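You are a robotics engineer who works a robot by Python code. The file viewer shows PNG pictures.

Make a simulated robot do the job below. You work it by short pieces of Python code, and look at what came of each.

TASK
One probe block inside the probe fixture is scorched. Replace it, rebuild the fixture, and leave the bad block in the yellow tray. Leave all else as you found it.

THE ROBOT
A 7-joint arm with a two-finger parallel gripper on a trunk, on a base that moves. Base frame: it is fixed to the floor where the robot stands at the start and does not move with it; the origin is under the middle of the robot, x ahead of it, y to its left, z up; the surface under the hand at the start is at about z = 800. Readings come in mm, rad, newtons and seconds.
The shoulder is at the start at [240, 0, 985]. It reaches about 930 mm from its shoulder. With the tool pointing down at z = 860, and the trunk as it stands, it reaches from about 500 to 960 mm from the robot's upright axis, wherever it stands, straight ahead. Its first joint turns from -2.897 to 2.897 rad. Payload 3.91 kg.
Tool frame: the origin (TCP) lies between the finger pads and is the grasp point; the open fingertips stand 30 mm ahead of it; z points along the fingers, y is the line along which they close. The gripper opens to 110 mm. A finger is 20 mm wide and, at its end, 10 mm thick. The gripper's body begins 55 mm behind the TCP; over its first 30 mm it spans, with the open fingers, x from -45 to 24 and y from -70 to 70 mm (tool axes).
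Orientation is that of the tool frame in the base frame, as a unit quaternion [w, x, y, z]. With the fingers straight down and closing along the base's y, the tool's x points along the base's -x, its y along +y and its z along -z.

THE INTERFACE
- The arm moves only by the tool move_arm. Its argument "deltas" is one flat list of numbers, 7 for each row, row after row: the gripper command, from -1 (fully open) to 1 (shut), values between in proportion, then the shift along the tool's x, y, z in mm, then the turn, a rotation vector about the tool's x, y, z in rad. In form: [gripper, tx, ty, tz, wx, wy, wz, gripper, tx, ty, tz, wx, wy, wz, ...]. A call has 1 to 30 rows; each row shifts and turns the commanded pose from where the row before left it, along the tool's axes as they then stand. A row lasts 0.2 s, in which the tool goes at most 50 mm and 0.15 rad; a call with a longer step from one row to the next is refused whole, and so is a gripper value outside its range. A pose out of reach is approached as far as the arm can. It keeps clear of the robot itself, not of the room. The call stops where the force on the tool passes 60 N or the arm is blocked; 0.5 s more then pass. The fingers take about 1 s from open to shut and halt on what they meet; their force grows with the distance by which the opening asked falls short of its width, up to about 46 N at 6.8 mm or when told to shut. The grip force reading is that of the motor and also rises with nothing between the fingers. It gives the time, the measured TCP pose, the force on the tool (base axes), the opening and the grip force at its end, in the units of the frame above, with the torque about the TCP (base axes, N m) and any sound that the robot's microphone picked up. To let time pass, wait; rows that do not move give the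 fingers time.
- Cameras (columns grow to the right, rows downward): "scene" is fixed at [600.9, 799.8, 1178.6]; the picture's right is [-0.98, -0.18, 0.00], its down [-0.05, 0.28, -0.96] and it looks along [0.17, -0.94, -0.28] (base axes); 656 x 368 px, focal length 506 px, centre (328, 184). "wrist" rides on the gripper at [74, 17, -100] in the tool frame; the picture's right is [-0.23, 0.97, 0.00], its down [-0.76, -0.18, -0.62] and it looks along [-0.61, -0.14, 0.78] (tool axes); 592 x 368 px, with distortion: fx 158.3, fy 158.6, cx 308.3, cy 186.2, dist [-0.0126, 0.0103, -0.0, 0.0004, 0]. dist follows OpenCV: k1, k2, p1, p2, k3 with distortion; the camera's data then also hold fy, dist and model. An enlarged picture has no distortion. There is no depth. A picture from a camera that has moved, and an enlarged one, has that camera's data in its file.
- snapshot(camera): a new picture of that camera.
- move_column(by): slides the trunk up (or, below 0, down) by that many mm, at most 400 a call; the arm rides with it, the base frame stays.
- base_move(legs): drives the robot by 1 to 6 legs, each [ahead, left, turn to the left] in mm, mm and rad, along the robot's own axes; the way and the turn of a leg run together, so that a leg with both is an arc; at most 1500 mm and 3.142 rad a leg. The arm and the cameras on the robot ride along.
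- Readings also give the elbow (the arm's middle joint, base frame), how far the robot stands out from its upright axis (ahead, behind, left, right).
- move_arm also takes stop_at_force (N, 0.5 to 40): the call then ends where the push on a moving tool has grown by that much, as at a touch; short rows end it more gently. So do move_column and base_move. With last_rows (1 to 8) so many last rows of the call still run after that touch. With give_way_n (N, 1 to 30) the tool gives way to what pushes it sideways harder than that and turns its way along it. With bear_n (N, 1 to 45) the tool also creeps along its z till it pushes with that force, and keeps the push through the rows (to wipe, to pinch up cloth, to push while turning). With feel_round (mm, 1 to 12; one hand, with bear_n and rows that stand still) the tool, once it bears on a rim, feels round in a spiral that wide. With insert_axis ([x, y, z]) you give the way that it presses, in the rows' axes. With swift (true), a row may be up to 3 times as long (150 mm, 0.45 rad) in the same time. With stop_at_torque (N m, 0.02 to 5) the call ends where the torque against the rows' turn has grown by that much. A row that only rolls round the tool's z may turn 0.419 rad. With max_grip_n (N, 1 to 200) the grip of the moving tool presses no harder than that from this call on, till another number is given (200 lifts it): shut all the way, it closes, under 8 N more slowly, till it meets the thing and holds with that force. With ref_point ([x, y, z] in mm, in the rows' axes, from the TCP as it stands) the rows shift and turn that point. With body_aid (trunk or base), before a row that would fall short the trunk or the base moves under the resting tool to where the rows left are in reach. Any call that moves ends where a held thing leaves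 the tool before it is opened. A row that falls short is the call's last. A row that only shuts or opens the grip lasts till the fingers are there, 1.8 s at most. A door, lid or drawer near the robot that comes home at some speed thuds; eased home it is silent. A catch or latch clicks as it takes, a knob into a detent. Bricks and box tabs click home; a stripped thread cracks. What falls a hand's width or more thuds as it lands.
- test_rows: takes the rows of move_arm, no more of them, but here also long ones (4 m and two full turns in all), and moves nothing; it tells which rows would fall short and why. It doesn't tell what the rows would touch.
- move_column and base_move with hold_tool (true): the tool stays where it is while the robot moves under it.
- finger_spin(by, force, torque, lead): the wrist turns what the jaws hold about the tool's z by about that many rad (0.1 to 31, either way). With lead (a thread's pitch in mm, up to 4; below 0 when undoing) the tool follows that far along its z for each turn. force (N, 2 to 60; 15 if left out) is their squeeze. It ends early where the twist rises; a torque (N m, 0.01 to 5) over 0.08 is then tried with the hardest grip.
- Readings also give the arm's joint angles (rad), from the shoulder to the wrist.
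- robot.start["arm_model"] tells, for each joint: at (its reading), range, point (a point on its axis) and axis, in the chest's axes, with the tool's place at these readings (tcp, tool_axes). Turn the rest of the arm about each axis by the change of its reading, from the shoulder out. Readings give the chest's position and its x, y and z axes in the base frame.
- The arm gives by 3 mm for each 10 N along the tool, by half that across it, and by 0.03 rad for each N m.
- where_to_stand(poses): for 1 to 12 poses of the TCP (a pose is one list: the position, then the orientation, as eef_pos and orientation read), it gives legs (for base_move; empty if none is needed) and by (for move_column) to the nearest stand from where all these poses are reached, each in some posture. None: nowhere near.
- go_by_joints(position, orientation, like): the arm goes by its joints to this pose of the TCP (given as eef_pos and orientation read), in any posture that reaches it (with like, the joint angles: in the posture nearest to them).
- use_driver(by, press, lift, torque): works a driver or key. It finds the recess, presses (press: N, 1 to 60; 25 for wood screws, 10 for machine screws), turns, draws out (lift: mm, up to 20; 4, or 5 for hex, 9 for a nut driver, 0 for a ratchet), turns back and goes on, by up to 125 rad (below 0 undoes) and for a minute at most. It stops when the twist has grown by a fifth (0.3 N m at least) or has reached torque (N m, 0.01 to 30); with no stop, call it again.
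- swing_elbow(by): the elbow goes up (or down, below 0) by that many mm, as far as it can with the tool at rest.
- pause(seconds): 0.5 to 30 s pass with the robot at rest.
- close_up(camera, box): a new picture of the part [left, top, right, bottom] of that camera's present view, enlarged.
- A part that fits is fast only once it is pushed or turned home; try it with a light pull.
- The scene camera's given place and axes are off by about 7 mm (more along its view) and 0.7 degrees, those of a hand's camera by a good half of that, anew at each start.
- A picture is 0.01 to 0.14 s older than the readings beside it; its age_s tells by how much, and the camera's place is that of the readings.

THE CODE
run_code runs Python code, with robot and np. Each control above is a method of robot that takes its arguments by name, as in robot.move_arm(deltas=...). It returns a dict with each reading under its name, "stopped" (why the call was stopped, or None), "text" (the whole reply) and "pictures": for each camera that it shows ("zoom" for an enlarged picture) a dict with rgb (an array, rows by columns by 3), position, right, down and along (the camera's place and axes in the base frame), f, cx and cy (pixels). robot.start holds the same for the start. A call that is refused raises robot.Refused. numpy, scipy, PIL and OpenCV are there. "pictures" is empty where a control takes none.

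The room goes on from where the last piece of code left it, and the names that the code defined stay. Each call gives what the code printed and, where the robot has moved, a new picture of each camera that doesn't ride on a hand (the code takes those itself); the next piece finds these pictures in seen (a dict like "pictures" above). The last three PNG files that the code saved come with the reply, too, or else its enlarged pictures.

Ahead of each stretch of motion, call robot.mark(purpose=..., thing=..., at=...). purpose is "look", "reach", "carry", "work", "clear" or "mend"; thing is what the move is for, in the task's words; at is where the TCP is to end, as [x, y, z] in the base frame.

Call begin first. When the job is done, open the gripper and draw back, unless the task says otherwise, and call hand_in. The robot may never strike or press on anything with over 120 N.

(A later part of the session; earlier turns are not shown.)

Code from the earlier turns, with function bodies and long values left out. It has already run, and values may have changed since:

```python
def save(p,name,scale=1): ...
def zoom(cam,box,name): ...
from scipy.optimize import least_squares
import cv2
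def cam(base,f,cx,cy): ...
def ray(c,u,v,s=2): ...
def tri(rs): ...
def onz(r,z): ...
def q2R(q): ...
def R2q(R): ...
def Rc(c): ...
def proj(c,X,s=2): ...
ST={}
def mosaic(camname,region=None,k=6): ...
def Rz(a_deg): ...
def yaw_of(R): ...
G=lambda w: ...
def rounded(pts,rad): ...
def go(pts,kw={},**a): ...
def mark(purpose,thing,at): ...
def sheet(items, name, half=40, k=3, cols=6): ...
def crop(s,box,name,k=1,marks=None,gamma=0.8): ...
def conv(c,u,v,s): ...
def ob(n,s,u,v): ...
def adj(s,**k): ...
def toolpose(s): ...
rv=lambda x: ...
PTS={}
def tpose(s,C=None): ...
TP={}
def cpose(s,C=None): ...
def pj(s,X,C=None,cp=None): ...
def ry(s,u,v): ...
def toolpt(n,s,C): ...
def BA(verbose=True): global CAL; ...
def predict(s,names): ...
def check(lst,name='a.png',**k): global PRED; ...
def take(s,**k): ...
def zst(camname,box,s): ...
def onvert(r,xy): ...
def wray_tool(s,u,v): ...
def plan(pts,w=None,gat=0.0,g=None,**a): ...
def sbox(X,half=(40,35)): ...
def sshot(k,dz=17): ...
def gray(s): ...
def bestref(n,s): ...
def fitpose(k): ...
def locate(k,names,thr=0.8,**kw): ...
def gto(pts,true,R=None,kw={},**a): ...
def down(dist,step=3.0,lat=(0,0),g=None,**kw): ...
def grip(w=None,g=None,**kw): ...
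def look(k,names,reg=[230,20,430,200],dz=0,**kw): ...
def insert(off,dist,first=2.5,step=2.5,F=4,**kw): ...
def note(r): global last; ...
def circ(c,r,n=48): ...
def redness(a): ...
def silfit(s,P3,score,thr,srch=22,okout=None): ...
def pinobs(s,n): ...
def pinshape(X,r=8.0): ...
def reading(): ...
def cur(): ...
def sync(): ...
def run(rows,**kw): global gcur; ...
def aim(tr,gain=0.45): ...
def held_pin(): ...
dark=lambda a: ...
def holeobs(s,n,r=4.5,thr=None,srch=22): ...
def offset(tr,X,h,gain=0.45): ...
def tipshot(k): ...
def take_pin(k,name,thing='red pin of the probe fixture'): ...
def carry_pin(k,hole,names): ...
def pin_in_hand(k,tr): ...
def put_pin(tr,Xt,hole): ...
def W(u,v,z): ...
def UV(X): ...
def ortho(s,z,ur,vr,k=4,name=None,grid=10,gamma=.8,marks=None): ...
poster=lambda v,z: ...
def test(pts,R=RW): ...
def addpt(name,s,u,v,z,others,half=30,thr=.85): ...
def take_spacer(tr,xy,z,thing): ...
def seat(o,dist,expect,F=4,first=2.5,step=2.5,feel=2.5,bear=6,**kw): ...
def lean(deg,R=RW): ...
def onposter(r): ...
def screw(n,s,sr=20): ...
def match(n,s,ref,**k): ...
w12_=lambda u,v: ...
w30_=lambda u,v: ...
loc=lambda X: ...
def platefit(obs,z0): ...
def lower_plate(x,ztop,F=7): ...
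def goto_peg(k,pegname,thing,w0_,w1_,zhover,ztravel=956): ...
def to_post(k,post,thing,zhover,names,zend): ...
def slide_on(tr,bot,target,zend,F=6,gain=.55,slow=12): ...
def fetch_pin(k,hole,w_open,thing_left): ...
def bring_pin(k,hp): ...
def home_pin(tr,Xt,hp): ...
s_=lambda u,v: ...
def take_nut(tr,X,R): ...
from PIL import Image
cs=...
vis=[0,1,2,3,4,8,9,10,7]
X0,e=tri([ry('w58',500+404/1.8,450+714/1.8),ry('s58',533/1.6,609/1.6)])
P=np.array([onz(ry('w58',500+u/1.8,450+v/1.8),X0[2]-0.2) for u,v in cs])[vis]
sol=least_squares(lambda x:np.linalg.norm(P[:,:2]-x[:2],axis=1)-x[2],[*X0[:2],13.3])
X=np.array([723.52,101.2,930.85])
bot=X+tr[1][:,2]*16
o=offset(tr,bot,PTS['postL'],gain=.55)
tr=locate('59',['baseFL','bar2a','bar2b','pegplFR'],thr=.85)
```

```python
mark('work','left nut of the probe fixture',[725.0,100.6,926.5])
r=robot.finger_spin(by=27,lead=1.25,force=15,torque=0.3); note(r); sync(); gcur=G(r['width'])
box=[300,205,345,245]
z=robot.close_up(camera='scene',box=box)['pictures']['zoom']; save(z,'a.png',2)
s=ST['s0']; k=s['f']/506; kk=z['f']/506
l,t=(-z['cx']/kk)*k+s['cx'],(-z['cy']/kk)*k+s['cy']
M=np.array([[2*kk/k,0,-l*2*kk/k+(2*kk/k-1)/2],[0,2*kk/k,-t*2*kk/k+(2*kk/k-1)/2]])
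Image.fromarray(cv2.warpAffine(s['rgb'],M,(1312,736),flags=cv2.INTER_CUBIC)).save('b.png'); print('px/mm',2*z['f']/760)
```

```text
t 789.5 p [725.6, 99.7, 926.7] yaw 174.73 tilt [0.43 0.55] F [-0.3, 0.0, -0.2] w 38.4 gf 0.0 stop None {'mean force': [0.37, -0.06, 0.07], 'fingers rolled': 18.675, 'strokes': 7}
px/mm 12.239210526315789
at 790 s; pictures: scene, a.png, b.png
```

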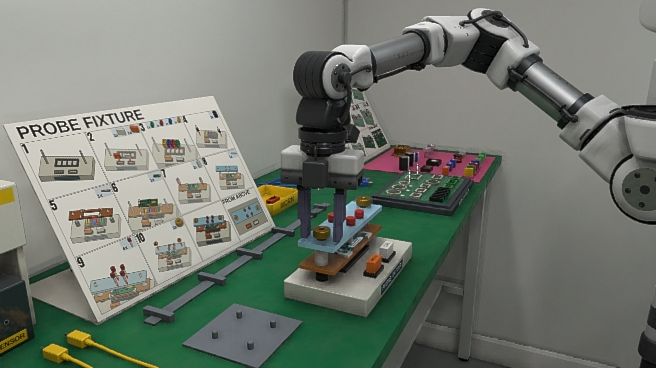

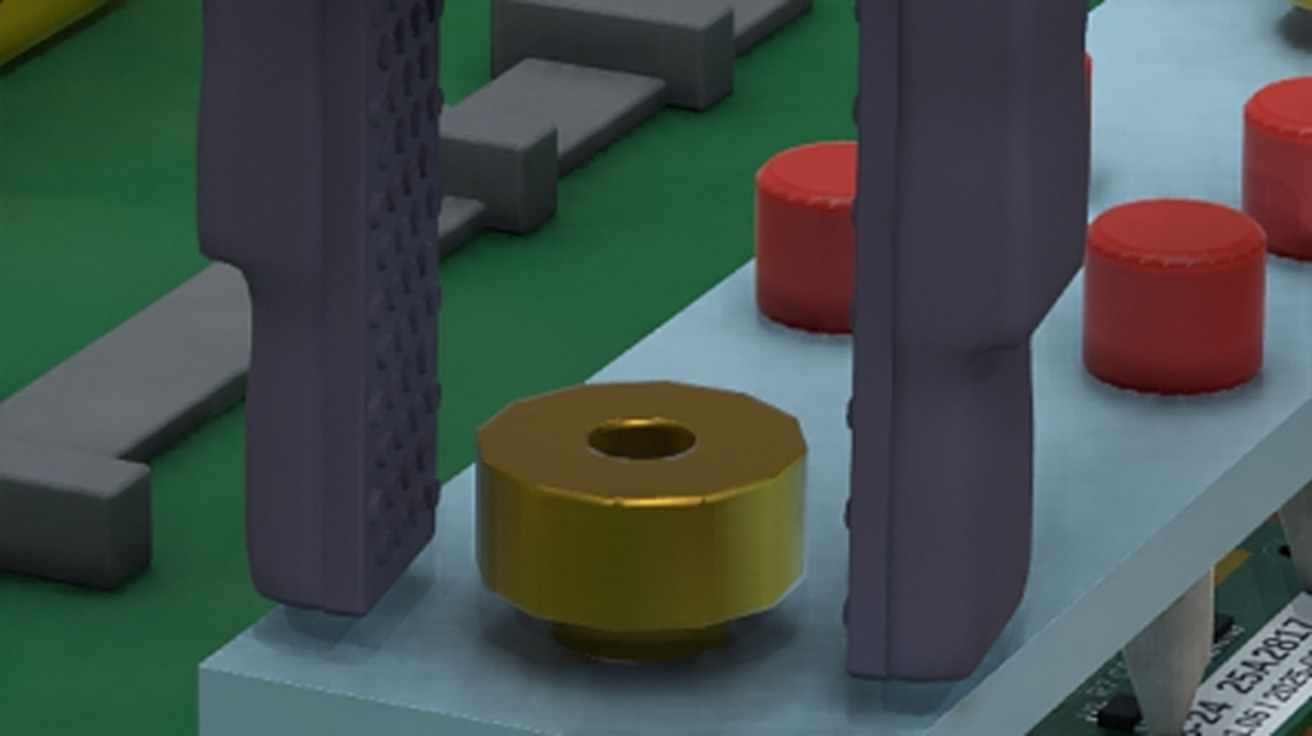

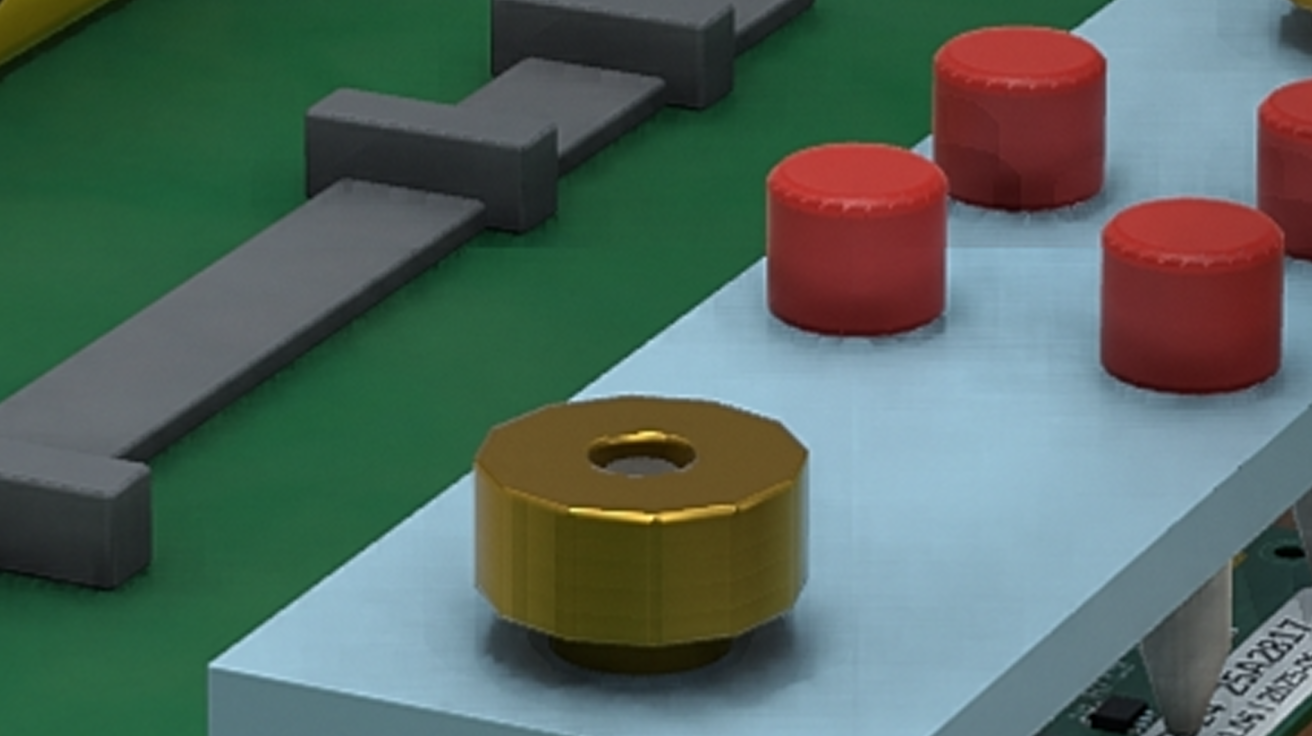

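```python
mark('work','left nut of the probe fixture',[725.0,100.6,925.2])
r=robot.finger_spin(by=8.5,lead=1.25,force=30,torque=0.2); note(r); sync(); gcur=G(r['width']); print(r['text'])
z=robot.close_up(camera='scene',box=box)['pictures']['zoom']; save(z,'a.png',2)
ST['w60']=mosaic('wrist',[190,30,450,220]); TP['w60']=toolpose('w60')
crop('w60',[580,700,880,980],'b.png',k=3)
```

```text
t 832.1 p [725.3, 101.9, 925.1] yaw 9.82 tilt [0.02 0.73] F [0.5, 1.0, 0.4] w 38.2 gf 0.0 stop the twist at the wrist rose to the torque asked for {'mean force': [-0.1, 0.02, 0.13], 'fingers rolled': 6.999, 'strokes': 5}
t: 832.1
eef_pos: [725.3, 101.9, 925.1]
orientation: [-0.004, 0.644, 0.765, 0.005]
ft_force: [0.5, 1.0, 0.4]
mean force: [-0.1, 0.02, 0.13]
ft_torque: [-0.03, -0.01, -0.01]
width: 38.2
grasp_force: 0.0
joint angles: [0.707, 1.803, -1.379, 1.749, -1.304, 1.7, -0.658]
elbow: [526.6, -198.7, 1072.4]
trunk travel left (down, up): [-496.0, 187.0]
robot x, y, heading: [-4.0, -0.6, 0.0]
stands out: [784.0, 340.0, 340.0, 340.0]
chest position: [140.6, -0.1, 980.2]
chest axes: [[1.0, 0.0, 0.0], [0.0, 1.0, 0.0], [0.0, 0.0, 1.0]]
fingers rolled: 6.999
strokes: 5
stopped: the twist at the wrist rose to the torque asked for
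at 832 s; pictures: scene, a.png, b.png
```

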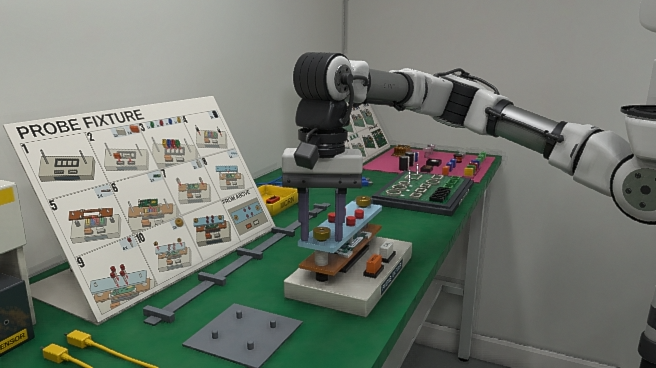

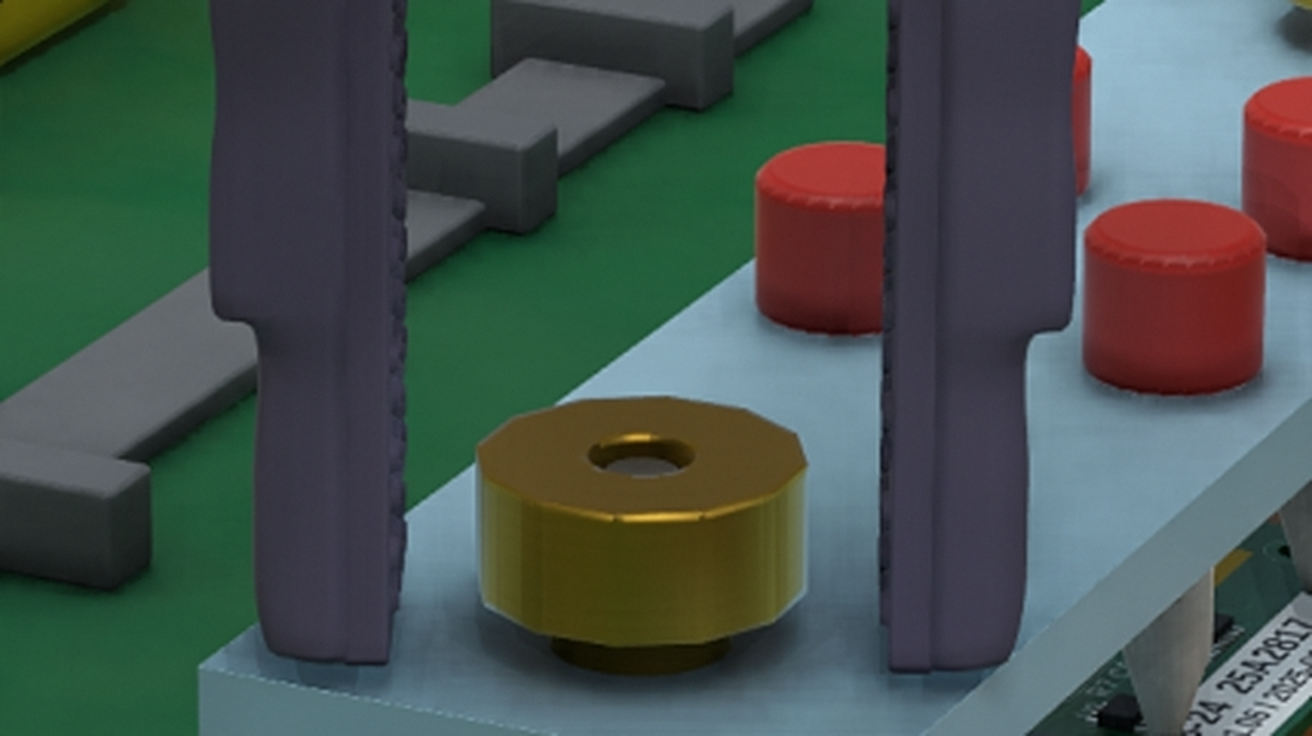

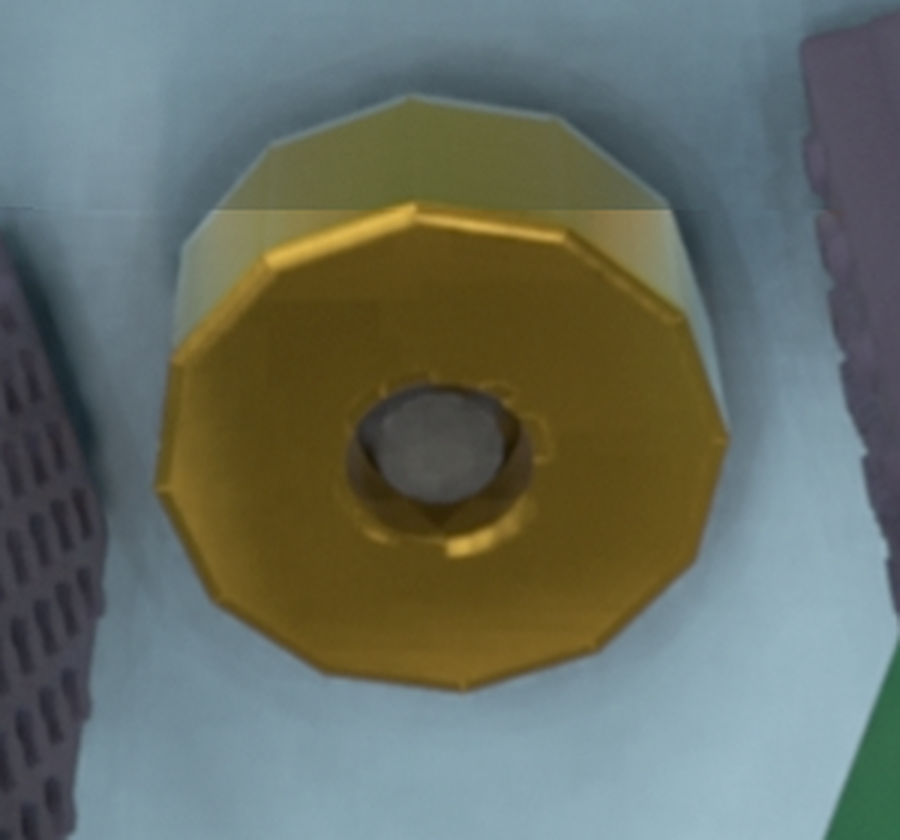

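```python
p,R=cur(); T=[680,95,1040]
mark('clear','left nut of the probe fixture',T)
go([[p[0],p[1],1000],T],w=70,gat=0.45,rad=35,v0=(18,70))
ST['s61']=mosaic('scene',[100,130,520,368]); s=ST['s0']; e=ST['s61']; print(e['rgb'].shape,e['cx'],e['cy'],s['cx'],s['cy'])
Image.fromarray(s['rgb']).resize((1680,952),Image.LANCZOS).save('a.png'); Image.fromarray(e['rgb']).resize((1680,952),Image.LANCZOS).save('b.png')
ST['w61']=mosaic('wrist',[120,0,480,230],k=4); save(ST['w61'],'c.png')
```

```text
t 833.9 p [677.9, 93.6, 1041.9] yaw 9.81 tilt [0.42 0.85] F [-0.7, 0.2, 0.4] w 70.0 gf 0.1 stop None 
(1428, 2520, 3) 1368 324 1368 324
at 834 s; pictures: scene, a.png, b.png, c.png
```

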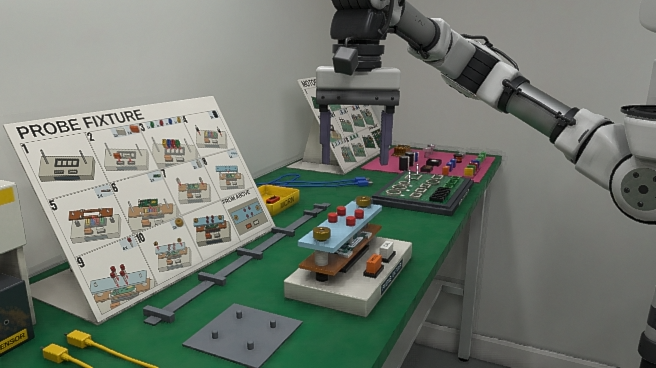

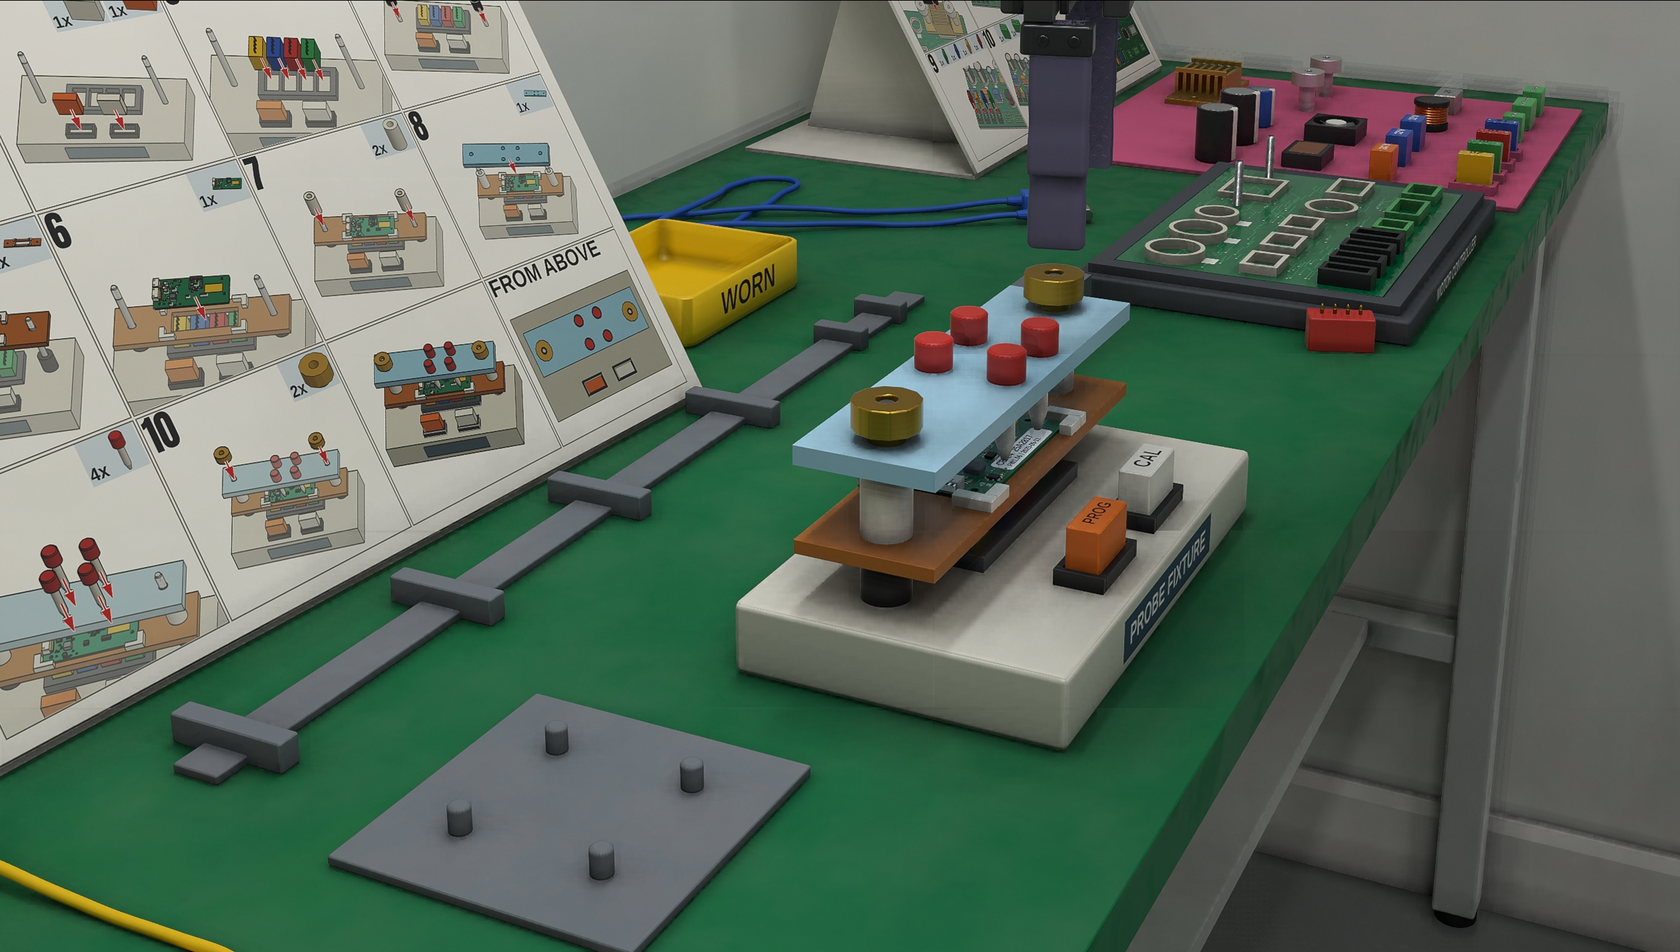

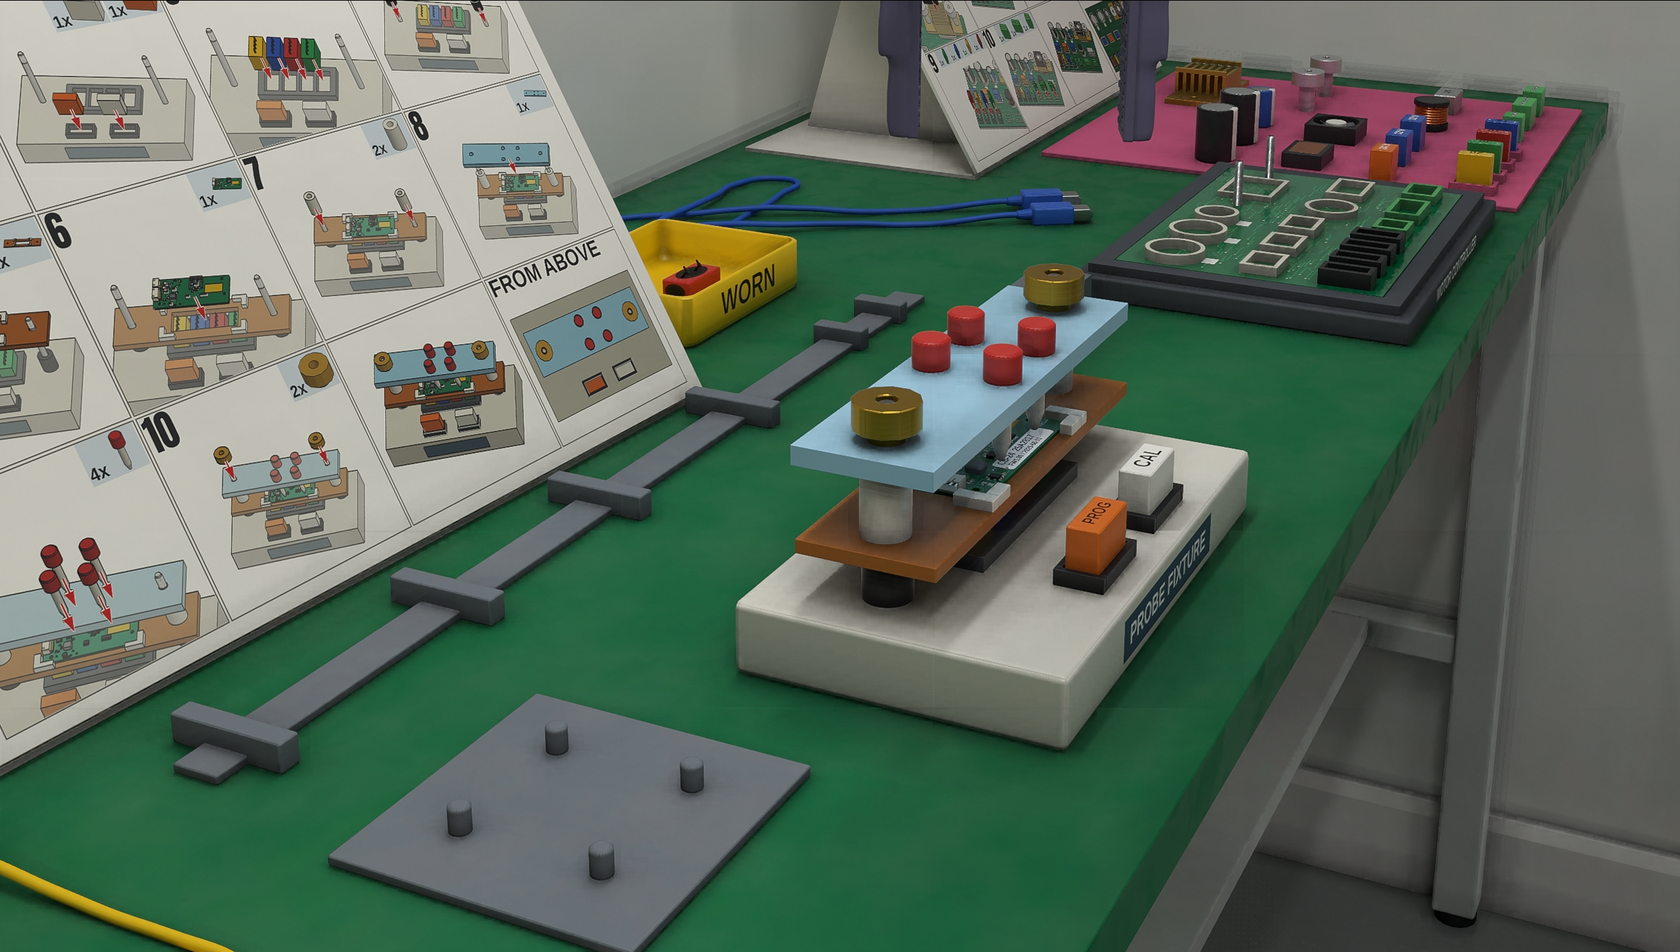

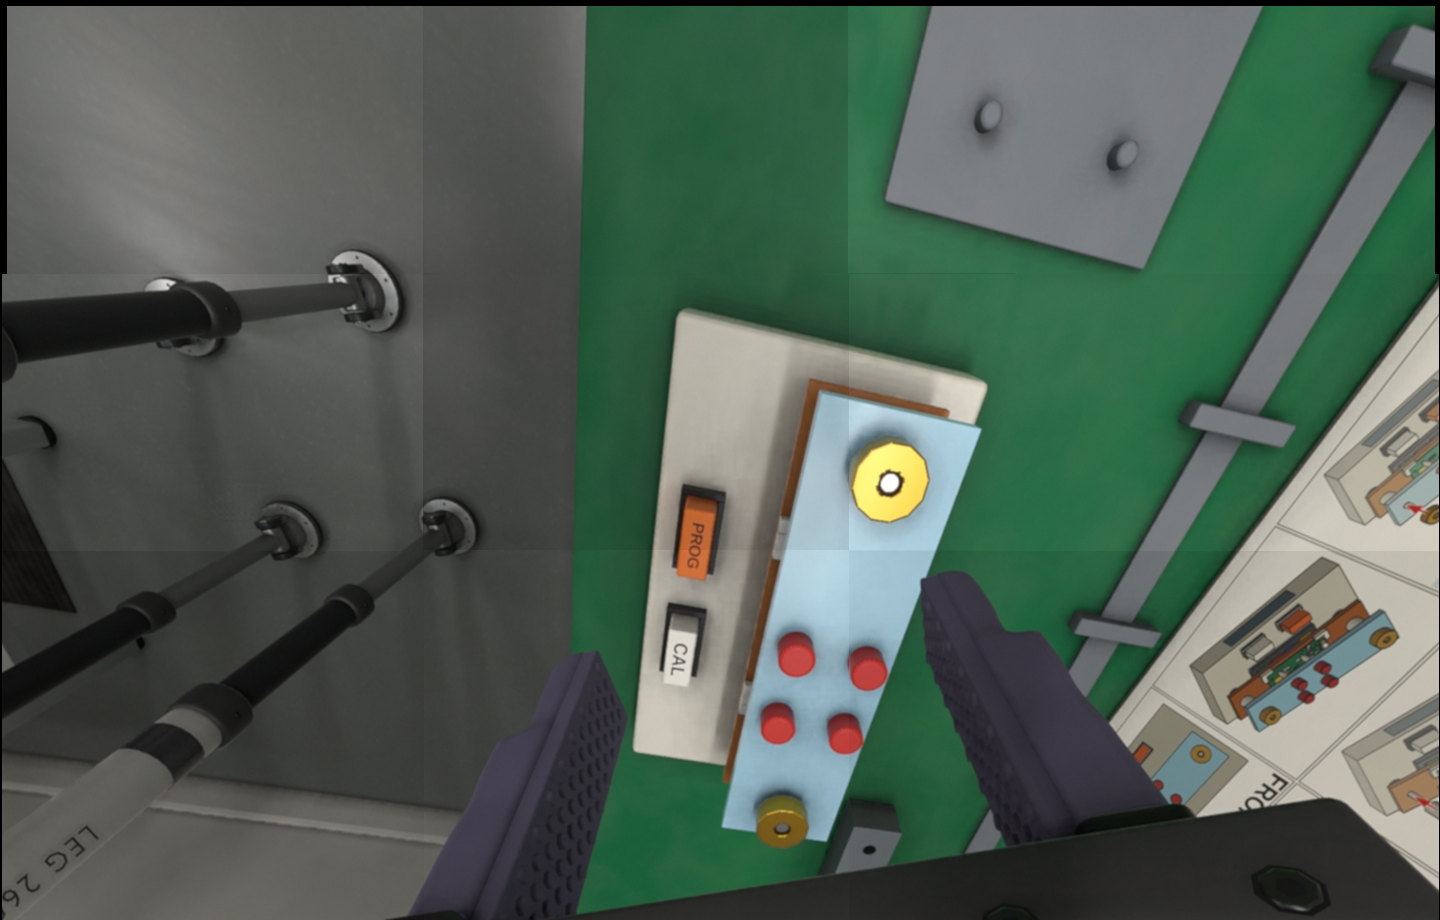

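Request:
hand_in()

```text
Handed in.
```

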